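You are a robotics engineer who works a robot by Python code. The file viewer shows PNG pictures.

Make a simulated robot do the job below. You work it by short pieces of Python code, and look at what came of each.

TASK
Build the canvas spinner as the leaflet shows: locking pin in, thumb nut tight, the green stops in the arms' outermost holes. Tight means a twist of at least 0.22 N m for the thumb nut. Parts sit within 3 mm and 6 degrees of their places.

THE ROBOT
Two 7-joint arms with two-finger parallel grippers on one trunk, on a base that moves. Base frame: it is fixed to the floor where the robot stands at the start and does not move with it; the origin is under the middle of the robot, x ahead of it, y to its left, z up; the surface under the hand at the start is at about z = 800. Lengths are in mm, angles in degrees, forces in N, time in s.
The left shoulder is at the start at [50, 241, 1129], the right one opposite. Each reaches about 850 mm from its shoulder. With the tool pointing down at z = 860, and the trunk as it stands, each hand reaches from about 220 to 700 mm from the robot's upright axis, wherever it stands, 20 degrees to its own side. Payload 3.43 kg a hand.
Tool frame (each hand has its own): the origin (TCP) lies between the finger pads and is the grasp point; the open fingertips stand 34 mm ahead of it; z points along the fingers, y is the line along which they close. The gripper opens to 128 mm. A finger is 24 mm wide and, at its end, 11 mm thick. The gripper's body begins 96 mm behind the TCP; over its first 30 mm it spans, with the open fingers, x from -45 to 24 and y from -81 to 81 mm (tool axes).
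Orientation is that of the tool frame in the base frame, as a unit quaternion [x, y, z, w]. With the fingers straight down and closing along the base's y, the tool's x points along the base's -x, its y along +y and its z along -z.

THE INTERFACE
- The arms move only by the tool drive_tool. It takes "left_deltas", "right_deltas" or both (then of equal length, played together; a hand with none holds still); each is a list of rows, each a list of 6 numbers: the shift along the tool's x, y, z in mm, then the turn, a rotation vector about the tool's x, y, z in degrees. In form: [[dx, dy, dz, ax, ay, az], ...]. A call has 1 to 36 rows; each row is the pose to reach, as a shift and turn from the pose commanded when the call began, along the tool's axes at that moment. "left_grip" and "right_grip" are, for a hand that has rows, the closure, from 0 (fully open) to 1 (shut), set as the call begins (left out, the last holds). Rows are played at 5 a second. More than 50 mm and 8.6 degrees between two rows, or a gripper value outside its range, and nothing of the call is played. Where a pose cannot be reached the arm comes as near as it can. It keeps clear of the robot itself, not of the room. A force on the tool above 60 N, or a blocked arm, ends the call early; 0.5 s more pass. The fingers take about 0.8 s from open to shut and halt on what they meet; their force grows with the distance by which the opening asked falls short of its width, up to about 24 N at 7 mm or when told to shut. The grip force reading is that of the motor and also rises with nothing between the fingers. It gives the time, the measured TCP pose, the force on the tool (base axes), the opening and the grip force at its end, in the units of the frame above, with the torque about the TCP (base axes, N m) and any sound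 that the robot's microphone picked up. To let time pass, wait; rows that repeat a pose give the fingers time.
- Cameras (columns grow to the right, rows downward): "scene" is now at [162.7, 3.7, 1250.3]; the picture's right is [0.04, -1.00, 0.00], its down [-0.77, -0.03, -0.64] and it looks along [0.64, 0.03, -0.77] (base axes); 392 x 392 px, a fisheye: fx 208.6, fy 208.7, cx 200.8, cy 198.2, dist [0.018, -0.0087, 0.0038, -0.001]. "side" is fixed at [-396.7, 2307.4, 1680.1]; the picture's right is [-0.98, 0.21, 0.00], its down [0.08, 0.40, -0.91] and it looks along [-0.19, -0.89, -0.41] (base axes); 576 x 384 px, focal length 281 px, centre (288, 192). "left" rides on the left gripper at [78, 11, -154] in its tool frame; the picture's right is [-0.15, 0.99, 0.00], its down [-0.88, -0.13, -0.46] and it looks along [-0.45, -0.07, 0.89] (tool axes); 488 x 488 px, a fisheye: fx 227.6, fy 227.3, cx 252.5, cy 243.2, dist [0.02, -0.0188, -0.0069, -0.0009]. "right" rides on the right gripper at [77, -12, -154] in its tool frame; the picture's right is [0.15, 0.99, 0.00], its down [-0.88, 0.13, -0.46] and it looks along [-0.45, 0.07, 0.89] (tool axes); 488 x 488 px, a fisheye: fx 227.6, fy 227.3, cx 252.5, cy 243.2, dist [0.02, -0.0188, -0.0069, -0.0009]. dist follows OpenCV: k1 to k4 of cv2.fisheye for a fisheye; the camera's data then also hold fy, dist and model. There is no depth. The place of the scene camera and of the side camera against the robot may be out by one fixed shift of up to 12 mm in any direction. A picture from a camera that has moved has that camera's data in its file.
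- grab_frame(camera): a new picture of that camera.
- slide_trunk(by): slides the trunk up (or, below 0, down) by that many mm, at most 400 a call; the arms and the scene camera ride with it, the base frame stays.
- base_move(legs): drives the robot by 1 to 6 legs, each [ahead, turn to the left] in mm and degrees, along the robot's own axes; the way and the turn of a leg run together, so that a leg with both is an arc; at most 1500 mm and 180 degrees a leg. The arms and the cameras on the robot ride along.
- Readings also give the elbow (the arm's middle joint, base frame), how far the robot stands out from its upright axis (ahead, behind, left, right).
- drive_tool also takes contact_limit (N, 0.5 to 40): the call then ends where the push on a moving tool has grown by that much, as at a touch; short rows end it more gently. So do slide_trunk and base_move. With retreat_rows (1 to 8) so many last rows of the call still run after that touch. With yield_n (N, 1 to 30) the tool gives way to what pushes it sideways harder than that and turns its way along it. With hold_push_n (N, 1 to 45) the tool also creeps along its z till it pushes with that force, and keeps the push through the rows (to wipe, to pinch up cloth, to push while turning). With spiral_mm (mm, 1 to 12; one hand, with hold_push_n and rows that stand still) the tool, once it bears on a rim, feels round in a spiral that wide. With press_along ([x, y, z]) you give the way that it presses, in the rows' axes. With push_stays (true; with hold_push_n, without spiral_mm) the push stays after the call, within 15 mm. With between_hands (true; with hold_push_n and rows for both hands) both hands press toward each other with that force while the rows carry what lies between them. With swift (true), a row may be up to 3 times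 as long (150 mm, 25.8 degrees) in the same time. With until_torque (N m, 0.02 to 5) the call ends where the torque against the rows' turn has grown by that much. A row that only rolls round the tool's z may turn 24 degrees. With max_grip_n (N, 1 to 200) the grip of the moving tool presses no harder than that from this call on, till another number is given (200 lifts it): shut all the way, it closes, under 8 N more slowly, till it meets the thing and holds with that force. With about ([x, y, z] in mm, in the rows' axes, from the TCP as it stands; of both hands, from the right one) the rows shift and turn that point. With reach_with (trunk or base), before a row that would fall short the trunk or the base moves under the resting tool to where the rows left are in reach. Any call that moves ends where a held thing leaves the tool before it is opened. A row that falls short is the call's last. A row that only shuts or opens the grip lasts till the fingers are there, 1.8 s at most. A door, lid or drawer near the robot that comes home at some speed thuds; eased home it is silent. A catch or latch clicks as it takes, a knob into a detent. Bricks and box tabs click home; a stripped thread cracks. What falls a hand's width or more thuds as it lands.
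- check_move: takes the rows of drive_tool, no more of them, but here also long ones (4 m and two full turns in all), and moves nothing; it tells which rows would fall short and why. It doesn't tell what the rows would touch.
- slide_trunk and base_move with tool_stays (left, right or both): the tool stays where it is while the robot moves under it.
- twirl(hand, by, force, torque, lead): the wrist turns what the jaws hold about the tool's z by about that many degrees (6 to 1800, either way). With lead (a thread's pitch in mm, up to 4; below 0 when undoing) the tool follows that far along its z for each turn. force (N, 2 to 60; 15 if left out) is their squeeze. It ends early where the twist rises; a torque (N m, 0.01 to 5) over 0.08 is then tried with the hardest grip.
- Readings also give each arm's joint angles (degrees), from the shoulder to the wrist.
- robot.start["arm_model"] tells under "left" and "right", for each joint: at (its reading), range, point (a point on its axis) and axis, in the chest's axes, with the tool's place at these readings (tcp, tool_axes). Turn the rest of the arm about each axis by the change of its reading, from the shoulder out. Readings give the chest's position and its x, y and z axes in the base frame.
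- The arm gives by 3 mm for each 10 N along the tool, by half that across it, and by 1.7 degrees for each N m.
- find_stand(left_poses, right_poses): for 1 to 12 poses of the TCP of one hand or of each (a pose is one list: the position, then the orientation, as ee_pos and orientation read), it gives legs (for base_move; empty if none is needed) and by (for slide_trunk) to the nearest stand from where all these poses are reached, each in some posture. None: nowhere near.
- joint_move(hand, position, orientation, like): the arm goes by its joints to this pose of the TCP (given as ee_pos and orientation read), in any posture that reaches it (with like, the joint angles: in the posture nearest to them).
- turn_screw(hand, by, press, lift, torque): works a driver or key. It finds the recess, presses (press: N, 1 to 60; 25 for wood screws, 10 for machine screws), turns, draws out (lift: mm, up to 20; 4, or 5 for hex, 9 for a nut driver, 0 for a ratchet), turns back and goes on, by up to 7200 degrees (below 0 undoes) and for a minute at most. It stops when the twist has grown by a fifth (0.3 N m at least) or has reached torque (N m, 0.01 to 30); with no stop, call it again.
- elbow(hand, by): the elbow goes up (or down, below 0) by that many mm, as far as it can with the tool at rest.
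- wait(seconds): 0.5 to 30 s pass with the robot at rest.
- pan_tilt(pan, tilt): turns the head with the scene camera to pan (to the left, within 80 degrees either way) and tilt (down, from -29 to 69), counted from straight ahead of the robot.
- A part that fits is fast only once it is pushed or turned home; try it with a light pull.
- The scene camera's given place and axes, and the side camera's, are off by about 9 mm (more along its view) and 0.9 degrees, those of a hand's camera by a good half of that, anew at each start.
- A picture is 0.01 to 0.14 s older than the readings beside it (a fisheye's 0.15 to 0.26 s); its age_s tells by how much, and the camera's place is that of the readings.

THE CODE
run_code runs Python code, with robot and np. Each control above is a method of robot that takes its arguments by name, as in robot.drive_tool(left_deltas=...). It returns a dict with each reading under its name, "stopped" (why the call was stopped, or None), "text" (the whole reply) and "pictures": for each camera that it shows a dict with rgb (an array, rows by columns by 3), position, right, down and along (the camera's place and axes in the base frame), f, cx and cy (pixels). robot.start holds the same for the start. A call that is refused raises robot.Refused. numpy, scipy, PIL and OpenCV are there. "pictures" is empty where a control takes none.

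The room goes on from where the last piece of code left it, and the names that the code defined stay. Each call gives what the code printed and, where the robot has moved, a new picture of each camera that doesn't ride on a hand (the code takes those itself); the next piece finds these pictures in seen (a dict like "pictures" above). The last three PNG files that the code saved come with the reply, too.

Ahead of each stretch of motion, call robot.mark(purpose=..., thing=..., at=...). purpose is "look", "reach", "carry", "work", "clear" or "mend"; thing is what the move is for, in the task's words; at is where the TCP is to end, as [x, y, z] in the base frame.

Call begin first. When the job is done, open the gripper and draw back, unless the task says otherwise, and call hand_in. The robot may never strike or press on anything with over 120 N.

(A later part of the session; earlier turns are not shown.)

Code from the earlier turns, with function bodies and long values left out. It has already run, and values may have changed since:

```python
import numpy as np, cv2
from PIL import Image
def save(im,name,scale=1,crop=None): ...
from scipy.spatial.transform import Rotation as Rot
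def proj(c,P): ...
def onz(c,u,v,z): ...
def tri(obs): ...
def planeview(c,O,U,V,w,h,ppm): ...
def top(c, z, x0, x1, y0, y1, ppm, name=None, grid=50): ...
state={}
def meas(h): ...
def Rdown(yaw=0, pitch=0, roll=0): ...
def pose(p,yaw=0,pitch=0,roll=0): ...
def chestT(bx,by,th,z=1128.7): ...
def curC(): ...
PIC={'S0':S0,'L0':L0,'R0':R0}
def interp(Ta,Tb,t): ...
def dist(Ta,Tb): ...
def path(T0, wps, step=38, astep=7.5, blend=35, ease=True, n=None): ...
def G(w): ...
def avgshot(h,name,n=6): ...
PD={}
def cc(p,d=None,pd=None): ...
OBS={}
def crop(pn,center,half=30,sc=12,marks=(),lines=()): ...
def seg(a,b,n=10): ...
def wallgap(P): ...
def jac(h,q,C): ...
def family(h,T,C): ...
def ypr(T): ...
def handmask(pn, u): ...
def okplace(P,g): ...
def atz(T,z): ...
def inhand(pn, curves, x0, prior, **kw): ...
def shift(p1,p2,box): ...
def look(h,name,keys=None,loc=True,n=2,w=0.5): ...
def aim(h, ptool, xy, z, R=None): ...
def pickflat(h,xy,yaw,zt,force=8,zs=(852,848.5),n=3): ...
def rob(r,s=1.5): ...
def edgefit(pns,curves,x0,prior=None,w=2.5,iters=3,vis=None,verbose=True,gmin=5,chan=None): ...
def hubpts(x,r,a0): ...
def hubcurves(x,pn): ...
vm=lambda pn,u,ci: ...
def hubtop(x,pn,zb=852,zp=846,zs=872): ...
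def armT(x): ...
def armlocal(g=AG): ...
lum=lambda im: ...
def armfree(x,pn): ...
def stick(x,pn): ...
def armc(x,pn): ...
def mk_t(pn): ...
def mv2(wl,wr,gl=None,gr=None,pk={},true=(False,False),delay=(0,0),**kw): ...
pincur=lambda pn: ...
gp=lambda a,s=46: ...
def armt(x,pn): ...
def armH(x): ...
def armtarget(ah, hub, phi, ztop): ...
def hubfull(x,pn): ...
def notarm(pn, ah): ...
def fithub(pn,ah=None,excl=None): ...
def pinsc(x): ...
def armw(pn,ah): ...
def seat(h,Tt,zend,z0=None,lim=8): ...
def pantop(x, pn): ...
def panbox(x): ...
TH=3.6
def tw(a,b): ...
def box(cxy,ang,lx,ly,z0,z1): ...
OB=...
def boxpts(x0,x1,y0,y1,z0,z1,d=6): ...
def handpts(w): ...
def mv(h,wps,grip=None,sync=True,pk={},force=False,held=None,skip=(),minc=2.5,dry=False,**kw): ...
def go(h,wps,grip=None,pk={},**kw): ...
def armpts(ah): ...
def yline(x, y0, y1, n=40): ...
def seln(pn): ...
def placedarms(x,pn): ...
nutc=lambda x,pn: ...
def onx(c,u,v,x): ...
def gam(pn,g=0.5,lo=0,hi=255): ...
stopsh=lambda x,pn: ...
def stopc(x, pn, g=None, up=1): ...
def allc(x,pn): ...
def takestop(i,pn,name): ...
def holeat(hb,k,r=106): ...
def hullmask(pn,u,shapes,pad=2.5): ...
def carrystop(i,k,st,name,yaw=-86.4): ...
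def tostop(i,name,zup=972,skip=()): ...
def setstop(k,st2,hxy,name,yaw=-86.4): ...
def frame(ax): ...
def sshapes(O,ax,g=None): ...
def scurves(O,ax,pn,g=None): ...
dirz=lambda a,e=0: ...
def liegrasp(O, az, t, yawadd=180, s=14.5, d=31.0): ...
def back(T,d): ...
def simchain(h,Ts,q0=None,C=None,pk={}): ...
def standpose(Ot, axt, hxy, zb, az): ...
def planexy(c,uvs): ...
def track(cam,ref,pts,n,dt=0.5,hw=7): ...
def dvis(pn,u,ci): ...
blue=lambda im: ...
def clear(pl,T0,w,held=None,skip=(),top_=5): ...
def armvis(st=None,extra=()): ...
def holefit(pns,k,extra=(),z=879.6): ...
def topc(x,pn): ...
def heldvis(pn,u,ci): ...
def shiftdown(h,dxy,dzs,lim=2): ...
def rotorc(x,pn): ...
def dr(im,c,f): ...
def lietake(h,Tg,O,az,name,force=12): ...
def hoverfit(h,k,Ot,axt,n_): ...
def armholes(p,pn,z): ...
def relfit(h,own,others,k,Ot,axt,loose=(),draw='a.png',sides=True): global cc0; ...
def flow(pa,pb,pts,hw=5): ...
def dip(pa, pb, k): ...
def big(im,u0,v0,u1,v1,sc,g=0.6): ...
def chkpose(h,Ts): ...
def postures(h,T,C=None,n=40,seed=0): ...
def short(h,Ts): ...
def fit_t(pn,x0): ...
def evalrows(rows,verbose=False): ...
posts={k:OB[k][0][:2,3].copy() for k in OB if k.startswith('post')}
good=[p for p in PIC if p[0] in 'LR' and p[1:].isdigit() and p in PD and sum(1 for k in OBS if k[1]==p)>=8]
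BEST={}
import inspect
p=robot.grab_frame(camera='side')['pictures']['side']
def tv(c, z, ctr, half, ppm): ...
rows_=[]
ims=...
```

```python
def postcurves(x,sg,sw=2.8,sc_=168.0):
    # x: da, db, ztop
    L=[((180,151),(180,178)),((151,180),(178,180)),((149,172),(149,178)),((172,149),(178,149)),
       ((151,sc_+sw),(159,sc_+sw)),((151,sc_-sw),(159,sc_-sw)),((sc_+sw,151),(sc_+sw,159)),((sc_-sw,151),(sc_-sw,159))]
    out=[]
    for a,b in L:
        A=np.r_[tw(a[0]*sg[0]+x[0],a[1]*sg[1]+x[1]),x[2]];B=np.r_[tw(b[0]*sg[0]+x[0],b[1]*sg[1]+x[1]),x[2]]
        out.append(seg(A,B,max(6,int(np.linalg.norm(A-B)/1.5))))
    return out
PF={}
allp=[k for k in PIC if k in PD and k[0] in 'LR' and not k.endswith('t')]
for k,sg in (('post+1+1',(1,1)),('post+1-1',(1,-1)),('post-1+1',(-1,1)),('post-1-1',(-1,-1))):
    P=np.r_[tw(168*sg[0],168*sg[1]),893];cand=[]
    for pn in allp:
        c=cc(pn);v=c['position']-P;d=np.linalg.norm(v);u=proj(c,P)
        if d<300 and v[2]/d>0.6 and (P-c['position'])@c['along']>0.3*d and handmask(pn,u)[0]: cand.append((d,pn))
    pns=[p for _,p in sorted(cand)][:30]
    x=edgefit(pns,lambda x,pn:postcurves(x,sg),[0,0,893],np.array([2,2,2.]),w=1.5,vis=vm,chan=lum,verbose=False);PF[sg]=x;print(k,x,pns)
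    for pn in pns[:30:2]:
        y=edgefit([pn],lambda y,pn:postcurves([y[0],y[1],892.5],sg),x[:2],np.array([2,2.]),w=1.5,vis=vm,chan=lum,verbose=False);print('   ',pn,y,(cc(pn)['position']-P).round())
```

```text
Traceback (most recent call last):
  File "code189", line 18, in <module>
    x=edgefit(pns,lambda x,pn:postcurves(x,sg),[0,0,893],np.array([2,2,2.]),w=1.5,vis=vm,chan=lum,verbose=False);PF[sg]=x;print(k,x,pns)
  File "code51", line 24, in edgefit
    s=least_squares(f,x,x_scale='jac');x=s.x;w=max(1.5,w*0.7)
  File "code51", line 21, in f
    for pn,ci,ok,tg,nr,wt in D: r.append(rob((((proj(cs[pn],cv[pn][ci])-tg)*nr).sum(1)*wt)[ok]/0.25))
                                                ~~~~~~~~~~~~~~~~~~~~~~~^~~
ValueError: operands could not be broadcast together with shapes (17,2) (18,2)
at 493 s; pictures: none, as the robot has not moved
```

```python
def postcurves(x,sg,sw=2.8,sc_=168.0):
    L=[((180,151),(180,178)),((151,180),(178,180)),((149,172),(149,178)),((172,149),(178,149)),
       ((151,sc_+sw),(159,sc_+sw)),((151,sc_-sw),(159,sc_-sw)),((sc_+sw,151),(sc_+sw,159)),((sc_-sw,151),(sc_-sw,159))]
    out=[]
    for i,(a,b) in enumerate(L):
        A=np.r_[tw(a[0]*sg[0]+x[0],a[1]*sg[1]+x[1]),x[2]];B=np.r_[tw(b[0]*sg[0]+x[0],b[1]*sg[1]+x[1]),x[2]]
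        out.append(seg(A,B,14 if i<2 else 6))
    return out
PF={}
for k,sg in (('post+1+1',(1,1)),('post+1-1',(1,-1)),('post-1+1',(-1,1)),('post-1-1',(-1,-1))):
    P=np.r_[tw(168*sg[0],168*sg[1]),893];cand=[]
    for pn in allp:
        c=cc(pn);v=c['position']-P;d=np.linalg.norm(v);u=proj(c,P)
        if d<300 and v[2]/d>0.6 and (P-c['position'])@c['along']>0.3*d and handmask(pn,u)[0]: cand.append((d,pn))
    pns=[p for _,p in sorted(cand)][:24]
    x=edgefit(pns,lambda x,pn:postcurves(x,sg),[0,0,893],np.array([2,2,2.]),w=1.5,vis=vm,chan=lum,verbose=False);PF[sg]=x;print(k,x,pns)
    for pn in pns[:24:3]:
        y=edgefit([pn],lambda y,pn:postcurves([y[0],y[1],892.5],sg),x[:2],np.array([2,2.]),w=1.5,vis=vm,chan=lum,verbose=False);print('   ',pn,y,(cc(pn)['position']-P).round())
```

```text
post+1+1 [ -0.27  -0.22 894.07] ['L16', 'L15', 'L10', 'L9', 'L11', 'L12', 'L8', 'R44', 'R43', 'R19', 'R40', 'R39', 'R18', 'R38']
    L16 [-0.76  0.14] [ 31. -24. 109.]
    L9 [1.22 0.41] [-100.  -45.  109.]
    L8 [0.75 0.37] [-99. -47. 119.]
    R19 [1.37 0.04] [-172.  -22.  175.]
    R18 [ 1.47 -0.13] [-174.  -25.  190.]
post+1-1 [  0.59   0.42 893.85] ['R17', 'R16', 'R15', 'R14', 'R13', 'L40', 'R3', 'R69', 'L39', 'R68', 'R67', 'R35', 'R53', 'R52']
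    R17 [0.71 1.  ] [-19. -66. 117.]
    R14 [0.56 1.08] [ 14. -62. 137.]
    R3 [0.32 1.43] [  -7. -142.  204.]
    R68 [ 1.78 -0.43] [-177.  -76.  179.]
    R53 [ 1.78 -0.9 ] [-185.  134.  189.]
post-1+1 [ -0.02  -0.28 893.97] ['L34', 'L33', 'L32', 'L31', 'L28', 'L29', 'L30', 'R48', 'L52', 'R47', 'R19', 'L51', 'R40', 'L50', 'R23', 'R23g', 'R18', 'R39', 'R22', 'R38', 'R27', 'R31', 'R31g']
    L34 [-0.58 -0.85] [ 19.  52. 113.]
    L31 [-0.38 -1.05] [ 24.  62. 133.]
    L30 [-0.3  -0.98] [ 25.  63. 133.]
    R47 [-0.41  0.01] [ 56. -82. 217.]
    R40 [-1.2  -0.67] [159.  32. 185.]
    R23g [-0.72  0.83] [  28. -173.  176.]
    R22 [-0.44  1.42] [  26. -173.  191.]
    R31 [-0.72  1.32] [  98. -166.  220.]
post-1-1 [  0.26  -0.09 894.32] ['R30', 'R30g', 'R29', 'R29b', 'R29bg', 'L40', 'R23', 'R23g', 'R69', 'L39', 'R68', 'R22', 'R67', 'R32', 'R32g', 'R27', 'R53', 'R52', 'R31', 'R31g', 'R24', 'R24g', 'R34', 'R34g']
    R30 [1.58 1.37] [ -73. -102.  116.]
    R29b [1.14 1.11] [ -70. -106.  149.]
    R23 [ 0.1  -1.64] [  7. 163. 176.]
    L39 [-1.51 -0.38] [154.  34. 185.]
    R67 [-0.96  0.67] [161. -61. 182.]
    R27 [-0.3  -1.21] [ 78. 166. 217.]
    R31 [-0.27 -1.21] [ 77. 169. 220.]
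    R24g [0.69 1.04] [ -26. -166.  235.]
at 493 s; pictures: none, as the robot has not moved
```

```python
P=np.array([750,-100,825.]);cand=[]
for pn in allp:
    c=cc(pn);v=c['position']-P;d=np.linalg.norm(v);u=proj(c,P)
    if (P-c['position'])@c['along']>0.3*d and handmask(pn,u)[0]: cand.append((round(d),pn,c['position'].round().tolist()))
print(sorted(cand)[:40])
save(PIC['L40'],'a.png',2);save(PIC['R53'],'b.png',2);save(PIC['L69'],'c.png',2)
```

```text
[(230, 'R17', [661.0, -205.0, 1010.0]), (231, 'R16', [676.0, -206.0, 1017.0]), (235, 'R13', [694.0, -201.0, 1030.0]), (235, 'R14', [694.0, -201.0, 1030.0]), (237, 'R15', [674.0, -208.0, 1021.0]), (276, 'R61', [638.0, 108.0, 968.0]), (306, 'R60', [638.0, 121.0, 1006.0]), (325, 'L14', [496.0, -57.0, 1023.0]), (328, 'L18', [495.0, -56.0, 1025.0]), (330, 'L22', [495.0, -56.0, 1030.0]), (335, 'R3', [674.0, -281.0, 1097.0]), (343, 'R34', [538.0, -57.0, 1091.0]), (343, 'R34g', [538.0, -57.0, 1091.0]), (345, 'L40', [501.0, -123.0, 1063.0]), (346, 'L17', [495.0, -56.0, 1055.0]), (347, 'L13', [495.0, -57.0, 1056.0]), (347, 'L21', [494.0, -56.0, 1056.0]), (348, 'R35', [580.0, 48.0, 1090.0]), (357, 'L39', [499.0, -126.0, 1078.0]), (363, 'R44', [593.0, 105.0, 1079.0]), (363, 'R69', [505.0, -218.0, 1065.0]), (368, 'R68', [503.0, -214.0, 1072.0]), (370, 'R67', [506.0, -221.0, 1075.0]), (374, 'R52', [496.0, -4.0, 1082.0]), (374, 'R53', [496.0, -4.0, 1082.0]), (381, 'R43', [598.0, 105.0, 1108.0]), (393, 'L26', [446.0, -31.0, 1063.0]), (393, 'L27', [446.0, -31.0, 1063.0]), (393, 'R51', [493.0, -6.0, 1108.0]), (405, 'L25', [444.0, -32.0, 1082.0]), (409, 'R2', [573.0, -262.0, 1156.0]), (429, 'R9', [529.0, -186.0, 1183.0]), (430, 'R8', [528.0, -185.0, 1183.0]), (430, 'R8b', [528.0, -185.0, 1183.0]), (431, 'L6', [457.0, 91.0, 1078.0]),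 (431, 'L7', [457.0, 92.0, 1077.0]), (447, 'R54', [468.0, -133.0, 1171.0]), (447, 'R55', [468.0, -133.0, 1171.0]), (447, 'R56', [468.0, -133.0, 1171.0]), (447, 'R57', [468.0, -133.0, 1171.0])]
at 493 s; pictures: a.png, b.png, c.png
```

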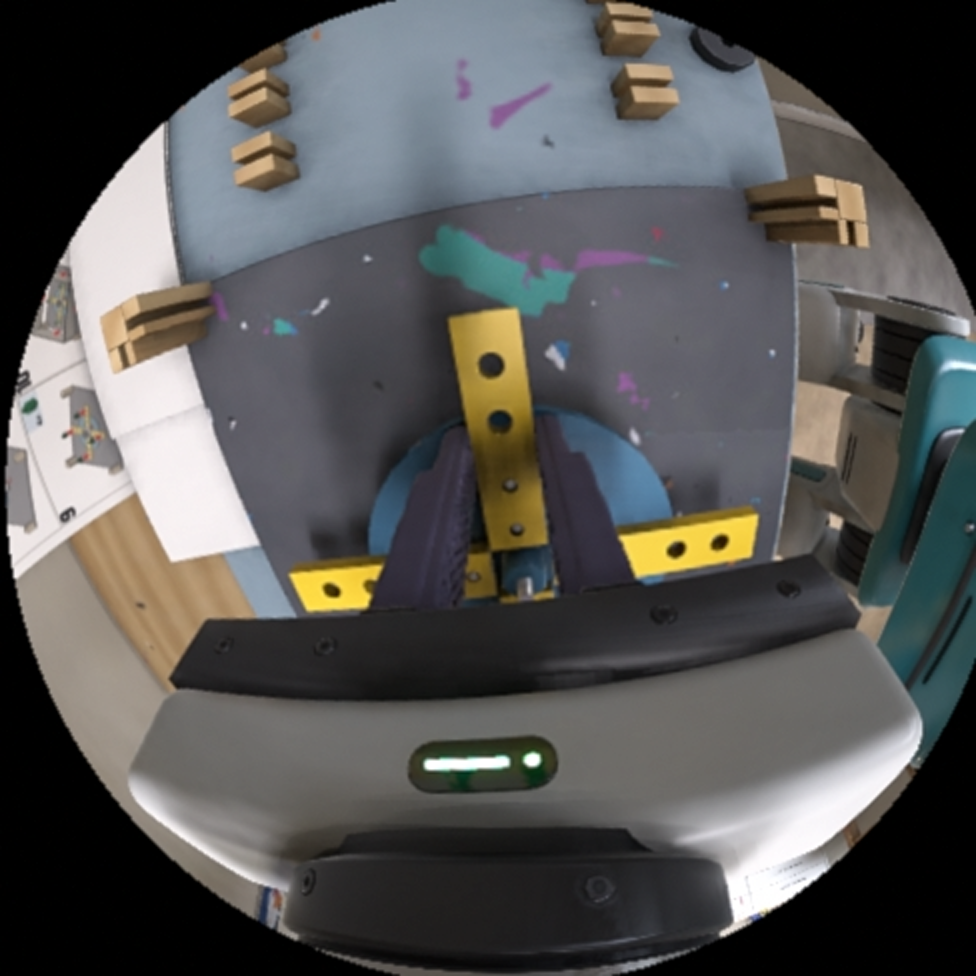

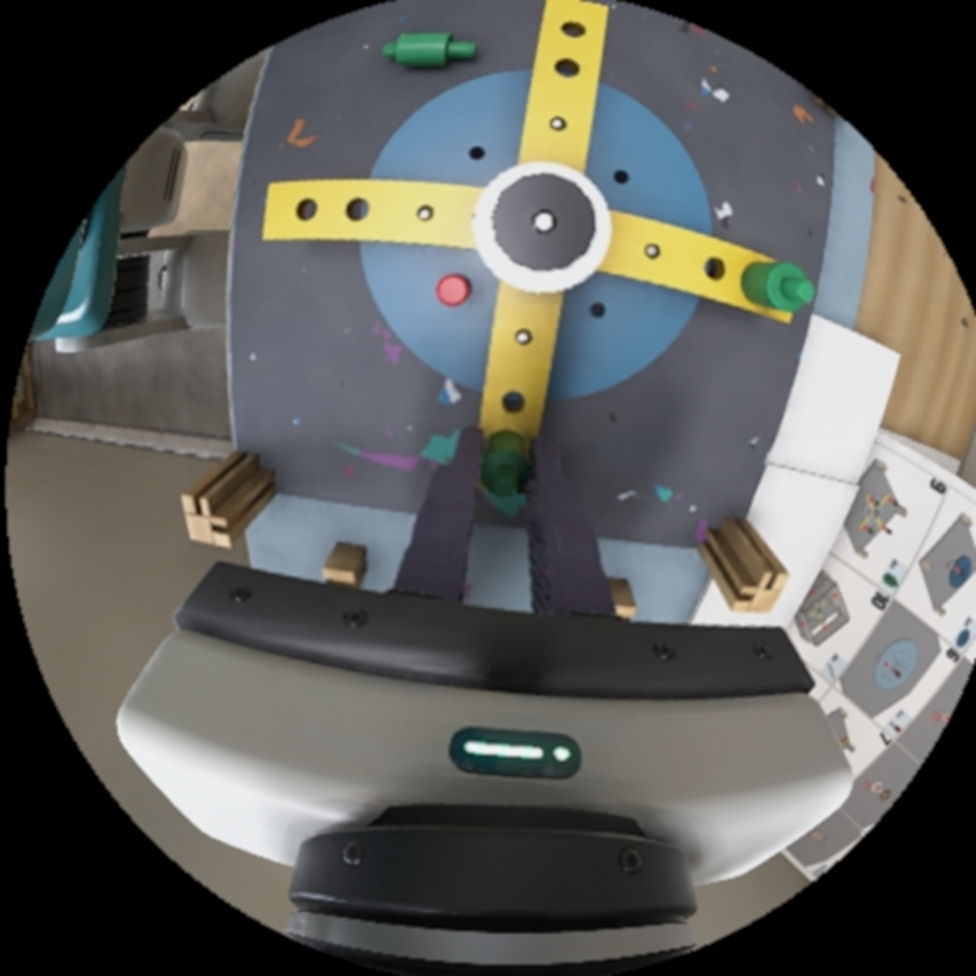

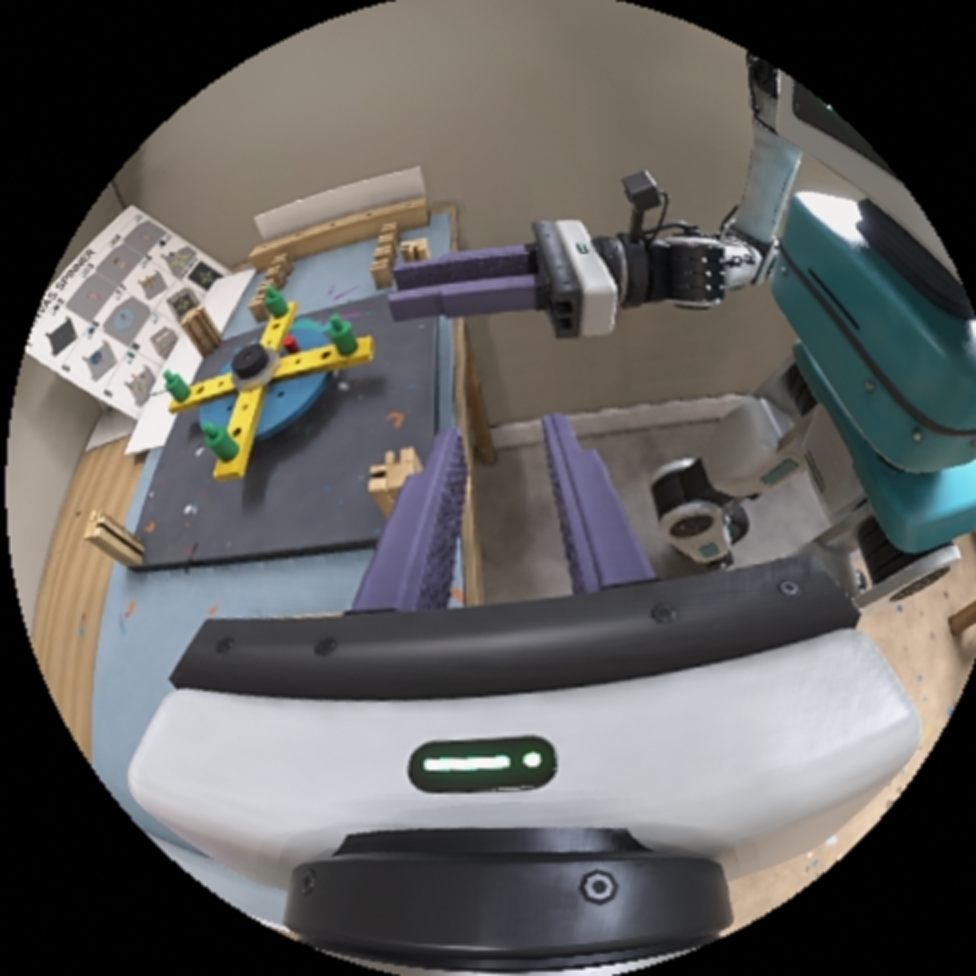

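```python
save(PIC['R61'],'a.png',2)
ims=[]
for pn in ['R61','R60','R35','R44','R53','L69']:
    im=crop(pn,proj(cc(pn),[770,-10,820]),55,5);cv2.putText(im,pn,(480,540),0,0.7,(255,0,255),2);ims.append(im)
Image.fromarray(np.vstack([np.hstack(ims[:3]),np.hstack(ims[3:])])).save('b.png')
print(OB['leaflet'])
```

```text
(array([[   0.06,   -0.46,    0.88,  877.37],
       [  -1.  ,   -0.03,    0.06, -236.76],
       [   0.  ,   -0.89,   -0.47,  942.  ],
       [   0.  ,    0.  ,    0.  ,    1.  ]]), array([215., 155.,   3.]))
at 493 s; pictures: a.png, b.png
```

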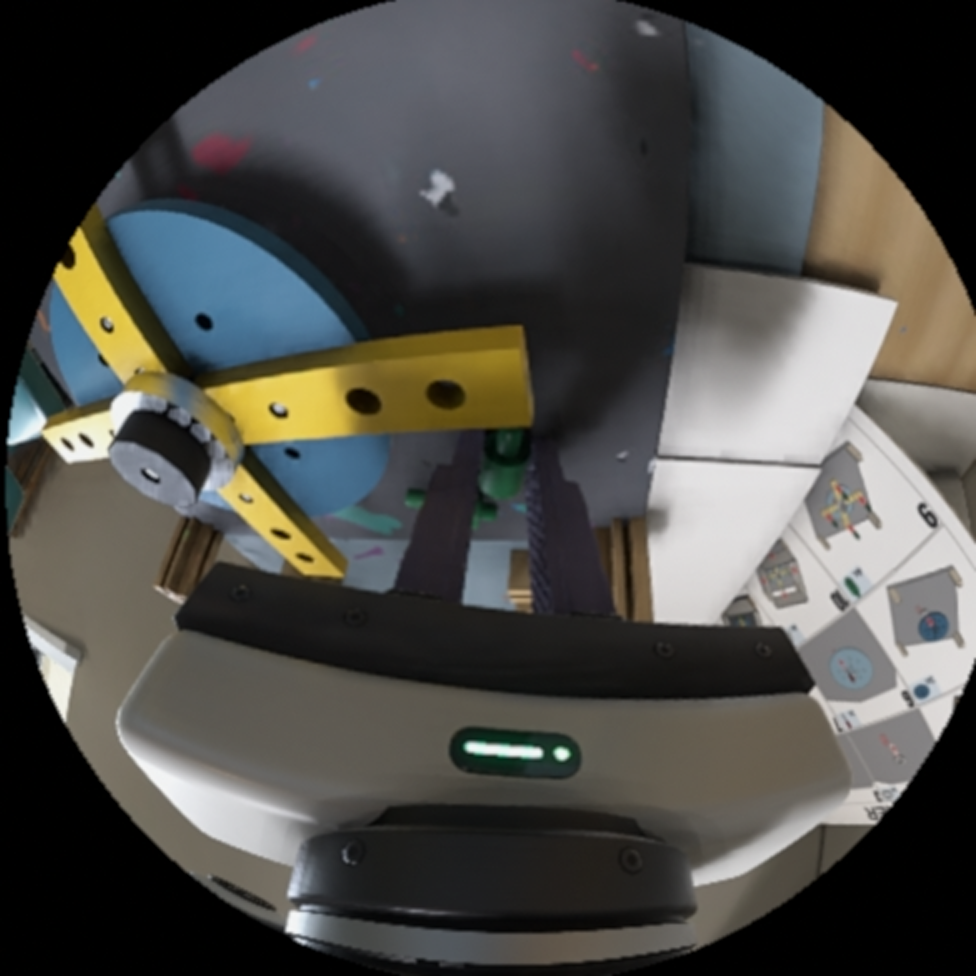

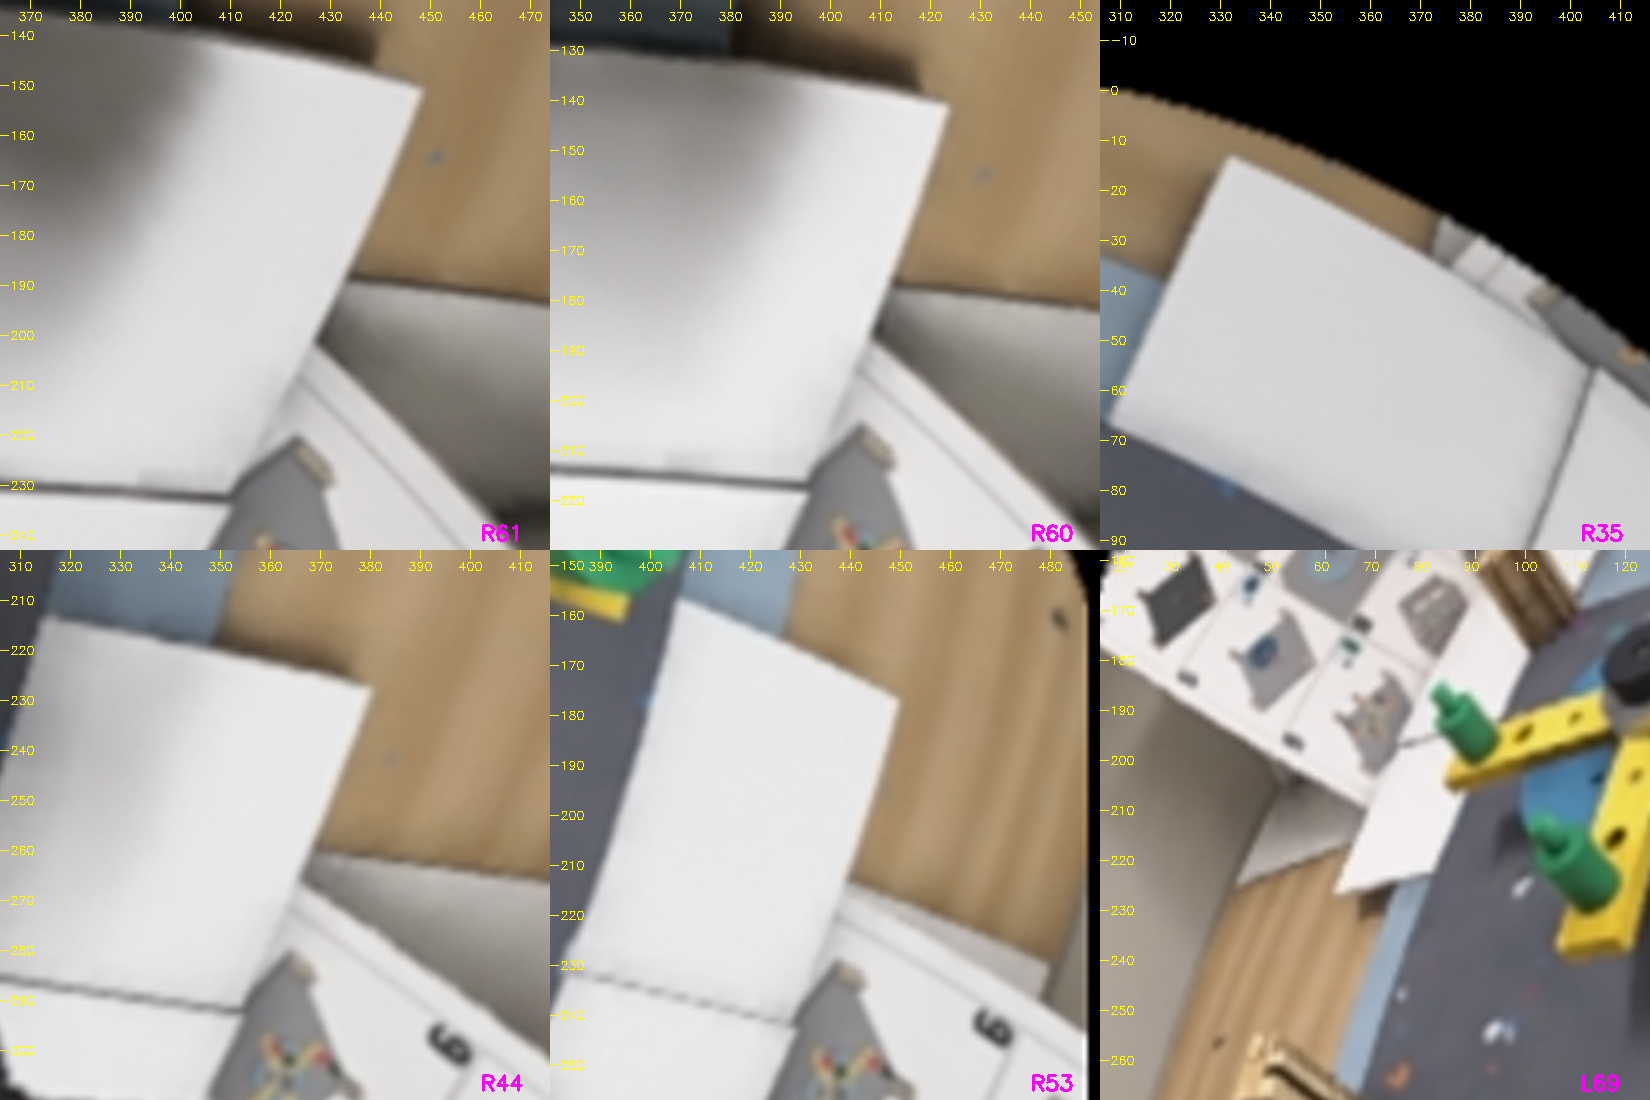

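```python
for k,p in PIC.items():
    if p['cam']=='scene': print(k,p['position'].round(),end='; ')
print()
print(state['trunk travel left (down, up)'],state['chest axes'])
def ab(P):
    t=np.radians(TH);d=np.asarray(P)[...,:2]-[502.3,18.6];return np.stack([d[...,0]*np.cos(t)+d[...,1]*np.sin(t),-d[...,0]*np.sin(t)+d[...,1]*np.cos(t)],-1)
def tp(a,b,z): return np.r_[tw(a,b),z]
# ends of the fallen panels
for pn,uv,z in (('R61',(448,151),826.5),('R60',(423.5,141),826.5),('R35',(332,13),826.5),('R44',(380.5,227.5),826.5),('R53',(450,176.5),826.5)):
    print(pn,ab(onz(cc(pn),*uv,z)))
P,r_=tri([(cc('R61'),448,151),(cc('R60'),423.5,141),(cc('R35'),332,13),(cc('R44'),380.5,227.5),(cc('R53'),450,176.5),(cc('L69'),63,226.5)]);print(P,ab(P),r_)
P,r_=tri([(cc('R61'),410,232),(cc('R60'),395.5,217),(cc('R35'),405.5,55),(cc('R44'),354,292),(cc('R53'),429,242.5),(cc('L69'),75,197)]);print(P,ab(P),r_)
P,r_=tri([(cc('R61'),427,201),(cc('R60'),408.5,188),(cc('R44'),366,266)]);print(P,ab(P),r_)
```

```text
S0 [ 163.    4. 1250.]; S1 [ 196.  132. 1250.]; S2 [ 264.  101. 1251.]; S3 [ 264.  103. 1249.]; S4 [ 264.  102. 1244.]; S5 [ 264.  102. 1248.]; S6 [ 264.  102. 1248.]; S7 [ 264.  102. 1252.]; S8 [ 246.   86. 1254.]; S9 [ 246.   86. 1251.]; S10 [ 246.   86. 1251.]; S11 [ 246.   86. 1244.]; S12 [ 246.   86. 1246.]; S13 [ 246.   86. 1244.]; S14 [ 246.   86. 1246.]; S15 [ 246.   86. 1246.]; S16 [ 246.   86. 1246.]; S17 [ 246.   86. 1246.]; S18 [ 246.   86. 1246.]; S19 [ 246.   86. 1246.]; S20 [ 246.   86. 1245.]; S21 [ 246.   86. 1248.]; S22 [ 246.   86. 1248.]; S23 [ 246.   86. 1248.]; S24 [ 246.   86. 1248.]; S25 [  -5.   80. 1248.]; S25g [  -5.   80. 1248.]; S26 [  -5.   80. 1245.]; S27 [  -5.   80. 1248.]; S28 [  -5.   80. 1248.]; S29 [  -5.   80. 1248.]; S30 [  -5.   80. 1248.]; S31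 [  -5.   80. 1248.]; S32 [  -5.   80. 1248.]; 
[-297.0, 104.0] [[0.9996, 0.0296, 0.0], [-0.0296, 0.9996, 0.0], [0.0, 0.0, 1.0]]
R61 [275.59   2.94]
R60 [277.04   2.76]
R35 [277.17   0.45]
R44 [276.56   2.25]
R53 [275.25   0.66]
[782.95  36.03 819.8 ] [281.19  -0.23] [0.65 0.72 0.82 0.43 1.73 3.52]
[789.74 -73.57 822.04] [ 281.09 -110.04] [0.59 0.22 1.86 1.5  1.52 2.24]
[787.73 -25.1  820.79] [282.13 -61.54] [0.58 0.9  0.77]
at 493 s; pictures: none, as the robot has not moved
```

```python
YR=TH-90
def hookpose(a_pad,b,ztip,w,phi=0,pit=0):
    # right hand, closing along the table's x; the far pad's tip at (a_pad,b,ztip); phi>0: far finger lower
    T=pose([0,0,0],YR,pit,0);ey=np.r_[tw(0,1)-tw(0,0),0]
    T[:3,:3]=Rot.from_rotvec(ey*np.radians(phi)).as_matrix()@T[:3,:3]
    s=np.sign(T[0,1]);T[:3,3]=tp(a_pad,b,ztip)-T[:3,:3]@[0,s*w/2,36.5];return T
H=hookpose(284,40,812,84,5);print(H.round(2),ab(H[:3,3]))
KP={'drag0':pose(tp(225,-267,857),YR),'drag1':pose(tp(225,20,857),YR),'hook5':H,'hook0':hookpose(284,40,819,84,0),'up':pose(tp(182,40,1020),YR),
    'rslot':pose(tp(0,-168,940),TH-180),'rslot0':pose(tp(0,-168,940),TH),'fslot':pose(tp(168,0,940),YR)}
for bx,by,th in((100,100,3.6),(98,105,13.7),(88,125,15),(100,160,3.6),(90,160,12),(80,150,20)):
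    print('base',bx,by,th)
    for cz in(1100,):
        C=chestT(bx,by,th,cz);sh=(C@[50,-241,0,1])[:3]
        print('  ',{k:round(np.linalg.norm(T[:3,3]-236*T[:3,2]-sh)) for k,T in KP.items()})
```

```text
[[ -0.06   0.99  -0.09 744.65]
 [  1.     0.06  -0.01  73.93]
 [  0.    -0.09  -1.   852.02]
 [  0.     0.     0.     1.  ]] [245.34  40.  ]
base 100 100 3.6
   {'drag0': 587, 'drag1': 592, 'hook5': 637, 'hook0': 614, 'up': 578, 'rslot': 356, 'rslot0': 356, 'fslot': 537}
base 98 105 13.7
   {'drag0': 552, 'drag1': 549, 'hook5': 594, 'hook0': 571, 'up': 536, 'rslot': 320, 'rslot0': 320, 'fslot': 495}
base 88 125 15
   {'drag0': 562, 'drag1': 547, 'hook5': 592, 'hook0': 568, 'up': 533, 'rslot': 328, 'rslot0': 328, 'fslot': 493}
base 100 160 3.6
   {'drag0': 599, 'drag1': 576, 'hook5': 619, 'hook0': 596, 'up': 559, 'rslot': 363, 'rslot0': 363, 'fslot': 522}
base 90 160 12
   {'drag0': 580, 'drag1': 549, 'hook5': 593, 'hook0': 570, 'up': 534, 'rslot': 343, 'rslot0': 343, 'fslot': 496}
base 80 150 20
   {'drag0': 562, 'drag1': 528, 'hook5': 572, 'hook0': 548, 'up': 514, 'rslot': 325, 'rslot0': 325, 'fslot': 475}
at 493 s; pictures: none, as the robot has not moved
```

```python
c=cc('S32',None,PD.get('S31',np.zeros(6)))
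for nm,uv in(('right leg',(757,712)),('left leg',(357,719))):
    P=onz(c,uv[0]/2.5,uv[1]/2.5,0);print(nm,P,ab(P))
ims=[]
for pn in ['L60','L64','R72','R74','R76','R29']:
    if pn in PIC:
        im=PIC[pn]['rgb'].copy();cv2.putText(im,pn,(420,480),0,0.7,(255,0,255),2);ims.append(im);print(pn,cc(pn)['position'].round())
Image.fromarray(np.vstack([np.hstack(ims[:3]),np.hstack(ims[3:6])])).save('a.png')
print([k for k in PIC if k[0]=='D'])
```

```text
right leg [ 361.78 -505.25    0.  ] [-173.13 -513.99]
left leg [298.13 500.76   0.  ] [-173.49  494.02]
L60 [ 479.  354. 1131.]
L64 [ 227.  349. 1133.]
R72 [  5.   8. 625.]
R74 [  0.   9. 601.]
R76 [193.  13. 985.]
R29 [ 275. -266. 1042.]
['D1', 'D2', 'D3']
at 493 s; pictures: a.png
```

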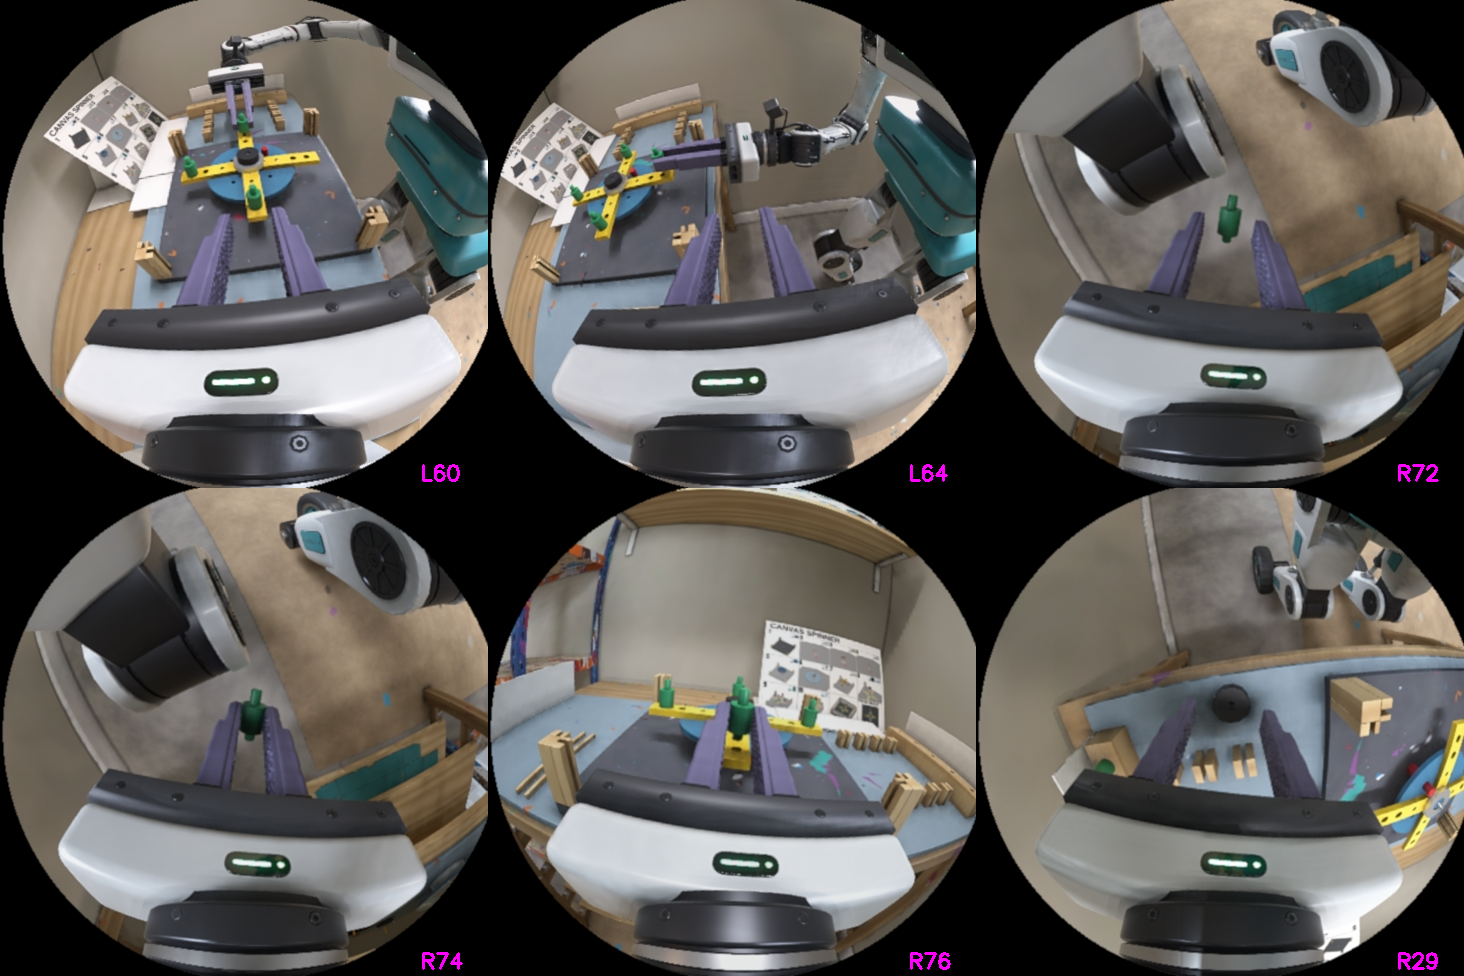

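```python
C0=curC();q0=np.array(state['right_joint angles'],float);print(q0)
C1=chestT(88,118,18,1126)
for p,yw in(((230,-130,1040),-100),((250,-120,1040),-100),((260,-140,1030),-104)):
    T=pose(p,yw);print('target',p,'after drive',(C1@np.linalg.inv(C0)@T)[:3,3].round())
    for mg,q,el in family('right',T,C0): print('   mg %.0f'%mg,q.round(),el.round(),'gap %.0f'%wallgap(el))
for k in('drag0','hook5','up','rslot','rslot0','fslot'):
    print(k)
    for mg,q,el in family('right',KP[k],C1)[::2]: print('   mg %.0f'%mg,q.round(),el.round(),'gap %.0f'%wallgap(el))
```

```text
[  -4.    13.4  -45.   124.9  -67.2  -49.3 -117.1]
target (230, -130, 1040) after drive [ 526.   36. 1040.]
   mg 2 [ 156.   33. -145.  112.  -43.   71.  -35.] [  18. -325. 1362.] gap 249
   mg 14 [ 148.   41. -133.  112.  -52.   78.  -27.] [  37. -356. 1325.] gap 217
   mg 26 [ 139.   46. -121.  112.  -58.   85.  -23.] [  54. -374. 1291.] gap 198
   mg 24 [ 129.   49. -109.  112.  -63.   91.  -19.] [  70. -384. 1259.] gap 187
   mg 17 [119.  50. -97. 112. -67.  98. -16.] [  83. -388. 1229.] gap 182
   mg 11 [110.  50. -85. 112. -70. 104. -14.] [  97. -388. 1199.] gap 181
   mg 5 [100.  49. -73. 112. -74. 110. -11.] [ 109. -384. 1169.] gap 184
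target (250, -120, 1040) after drive [ 542.   52. 1040.]
   mg 2 [ 153.   30. -145.  107.  -41.   70.  -37.] [  32. -307. 1365.] gap 266
   mg 14 [ 145.   37. -133.  107.  -51.   77.  -29.] [  51. -339. 1329.] gap 233
   mg 26 [ 137.   42. -121.  107.  -57.   84.  -24.] [  68. -359. 1295.] gap 212
   mg 24 [ 128.   45. -109.  107.  -63.   91.  -20.] [  83. -370. 1262.] gap 200
   mg 18 [118.  47. -97. 107. -68.  97. -17.] [  97. -375. 1231.] gap 194
   mg 11 [109.  47. -85. 107. -72. 104. -15.] [ 110. -375. 1200.] gap 193
   mg 5 [ 99.  46. -73. 107. -76. 110. -13.] [ 122. -370. 1168.] gap 198
target (260, -140, 1030) after drive [ 557.   35. 1030.]
   mg 2 [ 151.   33. -145.  107.  -45.   71.  -34.] [  38. -324. 1351.] gap 249
   mg 14 [ 143.   40. -133.  107.  -54.   78.  -27.] [  53. -353. 1315.] gap 219
   mg 26 [ 135.   45. -121.  107.  -60.   85.  -23.] [  67. -371. 1281.] gap 200
   mg 23 [ 126.   48. -109.  107.  -66.   92.  -19.] [  80. -380. 1250.] gap 190
   mg 17 [116.  49. -97. 107. -70.  98. -17.] [  92. -385. 1220.] gap 184
   mg 11 [107.  50. -85. 107. -74. 104. -15.] [ 103. -385. 1190.] gap 184
   mg 5 [ 97.  48. -73. 107. -78. 110. -13.] [ 114. -381. 1160.] gap 187
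drag0
   mg 2 [ 114.   53. -145.   58.  -58.   69.  -83.] [ 461. -268. 1190.] gap 279
   mg 26 [ 103.   59. -121.   58.  -74.   77.  -80.] [ 454. -286. 1155.] gap 261
   mg 31 [ 90.  61. -97.  58. -86.  84. -78.] [ 450. -293. 1123.] gap 255
   mg 24 [ 76.  60. -73.  58. -98.  91. -79.] [ 449. -292. 1092.] gap 256
   mg 17 [  64.   57.  -49.   58. -112.   98.  -81.] [ 449. -283. 1058.] gap 265
   mg 9 [  55.   50.  -25.   58. -129.  106.  -86.] [ 453. -260. 1022.] gap 288
hook5
   mg 2 [ 103.   13. -145.   43.  -38.   73.  -63.] [ 514.  -61. 1181.] gap 482
   mg 26 [  97.   19. -121.   43.  -61.   80.  -57.] [ 519.  -86. 1152.] gap 457
   mg 27 [ 89.  22. -97.  43. -82.  88. -55.] [ 521.  -97. 1117.] gap 446
   mg 19 [  80.   21.  -73.   43. -103.   96.  -55.] [ 517.  -95. 1081.] gap 448
   mg 11 [  72.   17.  -49.   43. -125.  104.  -59.] [ 510.  -80. 1048.] gap 464
   mg 5 [  67.   10.  -25.   43. -150.  110.  -66.] [ 500.  -51. 1023.] gap 494
up
   mg 2 [ 133.   21. -145.   72.  -40.   76.  -51.] [ 456. -120. 1314.] gap 427
   mg 26 [ 122.   30. -121.   72.  -60.   87.  -42.] [ 482. -155. 1264.] gap 390
   mg 17 [109.  34. -97.  72. -76.  98. -37.] [ 501. -166. 1209.] gap 378
   mg 5 [ 95.  33. -73.  72. -92. 110. -36.] [ 513. -158. 1155.] gap 386
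rslot
   mg 2 [ 155.   88. -145.  126.  -83.   97.   52.] [ 328. -383. 1137.] gap 172
   mg 17 [ 131.   89. -121.  126.  -83.   98.   52.] [ 329. -383. 1133.] gap 172
   mg 17 [107.  89. -97. 126. -84.  98.  52.] [ 329. -383. 1131.] gap 172
   mg 16 [ 84.  89. -73. 126. -84.  99.  52.] [ 329. -383. 1129.] gap 172
   mg 16 [ 60.  89. -49. 126. -84.  99.  52.] [ 330. -383. 1127.] gap 172
   mg 15 [ 36.  88. -25. 126. -85. 100.  52.] [ 331. -382. 1121.] gap 173
rslot0
   mg 2 [ 155.   88. -145.  126.  -83.   97. -128.] [ 328. -383. 1137.] gap 172
   mg 17 [ 131.   89. -121.  126.  -83.   98. -128.] [ 329. -383. 1133.] gap 172
   mg 17 [ 107.   89.  -97.  126.  -84.   98. -128.] [ 329. -383. 1131.] gap 172
   mg 16 [  84.   89.  -73.  126.  -84.   99. -128.] [ 329. -383. 1129.] gap 172
   mg 16 [  60.   89.  -49.  126.  -84.   99. -128.] [ 330. -382. 1126.] gap 172
   mg 15 [  36.   88.  -25.  126.  -85.  100. -128.] [ 331. -382. 1121.] gap 173
fslot
   mg 2 [ 129.   30. -145.   84.  -50.   66.  -47.] [ 468. -165. 1285.] gap 381
   mg 26 [ 116.   40. -121.   84.  -69.   79.  -39.] [ 484. -202. 1225.] gap 343
   mg 24 [101.  44. -97.  84. -82.  91. -36.] [ 494. -215. 1167.] gap 330
   mg 12 [ 85.  43. -73.  84. -95. 103. -35.] [ 499. -209. 1110.] gap 335
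at 493 s; pictures: none, as the robot has not moved
```

```python
TRq=pose((225,-235,1045),-100);print((C1@np.linalg.inv(C0)@TRq)[:3,3].round())
fam=family('right',TRq,C0)
for mg,q,el in fam: print('   mg %.0f'%mg,q.round(),el.round(),'gap %.0f'%wallgap(el))
qT=[f for f in fam if abs(f[1][2]+109)<1][0][1]
def jpath(h,qa,qb,C,n=20):
    out=[]
    for t in np.linspace(0,1,n+1):
        T,J,pts=jac(h,qa+(qb-qa)*t,C);out.append((T,pts[3],pts[5]))
    return out
jp=jpath('right',q0,qT,C0)
for T,el,wr in jp[::2]: print(T[:3,3].round(),'z',T[:3,2].round(2),'elbow',el.round(),'gap %.0f'%wallgap(el),'wrist',wr.round())
clear([T for T,_,_ in jp[1:]],jp[0][0],38)
print(meas('left')[:3,3])
```

```text
[ 550.  -66. 1045.]
   mg 2 [ 158.   55. -145.  112.  -57.   85.  -41.] [ -17. -413. 1294.] gap 163
   mg 14 [ 150.   60. -133.  112.  -62.   92.  -37.] [  -6. -427. 1263.] gap 149
   mg 18 [ 140.   63. -121.  112.  -65.   97.  -34.] [   4. -435. 1238.] gap 140
   mg 14 [ 131.   65. -109.  112.  -68.  101.  -33.] [  13. -439. 1217.] gap 136
   mg 10 [121.  66. -97. 112. -70. 105. -31.] [  22. -440. 1197.] gap 133
   mg 6 [111.  66. -85. 112. -73. 109. -30.] [  31. -440. 1178.] gap 133
   mg 2 [101.  66. -73. 112. -75. 113. -28.] [  40. -438. 1159.] gap 134
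[302.   7. 931.] z [1.   0.06 0.06] elbow [-116. -227.  821.] gap 355 wrist [ 67.  -8. 917.]
[ 297.   90. 1009.] z [0.86 0.41 0.31] elbow [ -46. -251.  833.] gap 327 wrist [ 95.  -5. 936.]
[ 261.  157. 1050.] z [0.59 0.7  0.4 ] elbow [  16. -274.  863.] gap 300 wrist [122.  -9. 955.]
[ 219.  196. 1051.] z [0.29 0.9  0.31] elbow [  67. -298.  906.] gap 273 wrist [150. -18. 978.]
[ 191.  201. 1023.] z [0.05 1.   0.08] elbow [ 103. -321.  959.] gap 248 wrist [ 179.  -34. 1005.]
[186. 173. 985.] z [-0.08  0.97 -0.23] elbow [ 122. -343. 1017.] gap 224 wrist [ 206.  -55. 1040.]
[203. 115. 956.] z [-0.11  0.84 -0.53] elbow [ 125. -365. 1075.] gap 203 wrist [ 229.  -83. 1081.]
[227.  35. 948.] z [-0.07  0.64 -0.76] elbow [ 112. -386. 1127.] gap 183 wrist [ 244. -116. 1129.]
[246. -56. 965.] z [-0.01  0.41 -0.91] elbow [  86. -405. 1170.] gap 165 wrist [ 249. -153. 1181.]
[ 247. -149. 1001.] z [ 0.02  0.18 -0.98] elbow [  52. -423. 1200.] gap 149 wrist [ 243. -193. 1233.]
[ 225. -235. 1045.] z [ 0. -0. -1.] elbow [  13. -439. 1217.] gap 136 wrist [ 225. -235. 1281.]
 clearance: pstop2 47@0.02, armNear 58@0.00, post-1-1 82@0.83, post-1+1 89@0.55, plate 97@0.00
[242.3 250.8 990.2]
at 493 s; pictures: none, as the robot has not moved
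```

```python
T0=meas('right');print(ypr(T0))
for W in ([pose((285,-70,975),-5,65),pose((255,-170,1015),-50,25),TRq],
          [pose((285,-80,975),10,60),pose((260,-180,1010),-30,10),TRq],
          [pose((280,-80,975),-25,70),pose((250,-170,1015),-70,35),TRq],
          [pose((285,-70,975),25,65),pose((260,-170,1015),0,10),TRq]):
    simchain('right',[T0]+W);pl=path(T0,W,blend=60);clear(pl,T0,38);print(len(pl),chkpose('right',pl)[:600]);print()
```

```text
[ -1.01 -86.67 175.42]
  -> [285. -70. 975.] q [ 146.  -22. -145.  142.   48.  -72. -167.] elbow [  59.  -37. 1351.] err 88.8 margin 1
  -> [ 255. -170. 1015.] q [ 157.  -16. -145.  142.   83.  -42. -167.] elbow [  50. -104. 1384.] err 175.4 margin 1
  -> [ 225. -235. 1045.] q [ 158.   41. -145.  141.  103.  -65. -167.] elbow [   5. -391. 1310.] err 178.3 margin 2
 clearance: pstop2 50@0.00, armNear 54@0.07, post-1-1 68@0.58, plate 81@0.19, table 97@0.17
Traceback (most recent call last):
  File "code198", line 6, in <module>
    simchain('right',[T0]+W);pl=path(T0,W,blend=60);clear(pl,T0,38);print(len(pl),chkpose('right',pl)[:600]);print()
                                                                                  ~~~~~~~^^^^^^^^^^^^
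  File "code163", line 9, in chkpose
    T0=meas(h);return robot.check_move(**{h+'_deltas':[[float(v) for v in row(T0,T)] for T in Ts]})['text']
                      ~~~~~~~~~~~~~~~~^^^^^^^^^^^^^^^^^^^^^^^^^^^^^^^^^^^^^^^^^^^^^^^^^^^^^^^^^^^^^
Refused: the rows must be a list of 1 to 36 entries
at 493 s; pictures: none, as the robot has not moved
```

```python
print(dist(T0,pose(T0[:3,3],-176.4,-93)))
for W in ([pose((280,-60,965),-165,-65),pose((255,-160,1000),-135,-25),TRq],
          [pose((270,-40,950),-150,-75),pose((250,-130,980),-115,-40),TRq],
          [pose((280,-70,960),-180,-55),pose((260,-170,990),-170,-10),TRq],
          [pose((270,-80,960),-160,-55),pose((240,-220,1000),-120,-15)]):
    simchain('right',[T0]+W);pl=path(T0,W,blend=60);clear(pl,T0,38);print(len(pl),chkpose('right',pl)[:700]);print()
```

```text
(np.float64(0.0), np.float64(0.4143680690426497))
  -> [280. -60. 965.] q [  18.   30.  -32.  142.    4.  -81. -144.] elbow [  -5. -312.  872.] err 37.0 margin 2
  -> [ 255. -160. 1000.] q [  49.   55.  -20.  126.   84. -106. -170.] elbow [  47. -414. 1019.] err 38.1 margin 2
  -> [ 225. -235. 1045.] q [  99.   57.  -68.  130.  108. -113. -170.] elbow [  77. -413. 1163.] err 123.0 margin 2
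 clearance: pstop2 52@0.00, armNear 58@0.00, post-1-1 66@0.41, plate 94@0.00, disc 102@0.00
18 right hand would fall short: row 4, 5, 6, 7, 8, 9, 10, 11, 12, 13, 14, 15, 16, 17, 18 (row 4: joint 4 at its end (1 is at the shoulder); short by 16.0 mm and 6.0 degrees; another posture of the arm reaches the last pose; with reach_with the robot looks for a place from which the rows are in reach)

  -> [270. -40. 950.] q [  11.   56.  -39.  140.   -3.  -39. -126.] elbow [ -52. -417.  949.] err 28.1 margin 4
  -> [ 250. -130.  980.] q [ 138.   70. -137.  139.   84.  -41. -164.] elbow [ -10. -451. 1207.] err 79.0 margin 4
  -> [ 225. -235. 1045.] q [  99.   56.  -68.  132.  108. -113. -164.] elbow [  84. -408. 1165.] err 138.5 margin 2
 clearance: pstop2 54@0.00, armNear 58@0.00, post-1-1 71@0.46, plate 93@0.00, disc 102@0.00
18 right hand would fall short: row 5, 6, 7, 8, 9, 10, 11, 12, 13, 14, 15, 16, 17, 18 (row 5: joint 4 at its end (1 is at the shoulder); short by 16.0 mm and 7.0 degrees; another posture of the arm reaches the last pose; with reach_with the robot looks for a place from which the rows are in reach)

  -> [280. -70. 960.] q [  18.    4.  -29.  142.  -17. -108. -158.] elbow [   2. -176.  836.] err 14.1 margin 2
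  -> [ 260. -170.  990.] q [  71.   54.  -47.  119.   85. -113. -130.] elbow [  87. -403. 1076.] err 30.1 margin 2
  -> [ 225. -235. 1045.] q [  99.   56.  -68.  131.  108. -113. -166.] elbow [  82. -410. 1163.] err 132.9 margin 2
 clearance: pstop2 51@0.00, armNear 57@0.00, post-1-1 58@0.29, plate 93@0.00, disc 100@0.00
22 right hand would fall short: row 5, 6, 7, 8, 9, 10, 11, 12, 13, 14, 15, 16, 17, 18, 19, 20, 21, 22 (row 5: joint 4 at its end (1 is at the shoulder); short by 8.0 mm and 3.0 degrees; another posture of the arm reaches the last pose; with reach_with the robot looks for a place from which the rows are in reach)

  -> [270. -80. 960.] q [  26.   37.  -23.  140.   32.  -89. -148.] elbow [  21. -346.  908.] err 45.5 margin 4
  -> [ 240. -220. 1000.] q [  66.   61.  -37.  126.   95. -110. -170.] elbow [  49. -430. 1076.] err 70.3 margin 2
 clearance: pstop2 52@0.00, armNear 57@0.00, post-1-1 58@0.40, plate 92@0.00, disc 101@0.00
15 right hand would fall short: row 4, 5, 6, 7, 8, 9, 10, 11, 12, 13, 14, 15 (row 4: joint 4 at its end (1 is at the shoulder); short by 10.0 mm and 4.0 degrees; another posture of the arm reaches the last pose; with reach_with the robot looks for a place from which the rows are in reach)
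at 493 s; pictures: scene, side
```

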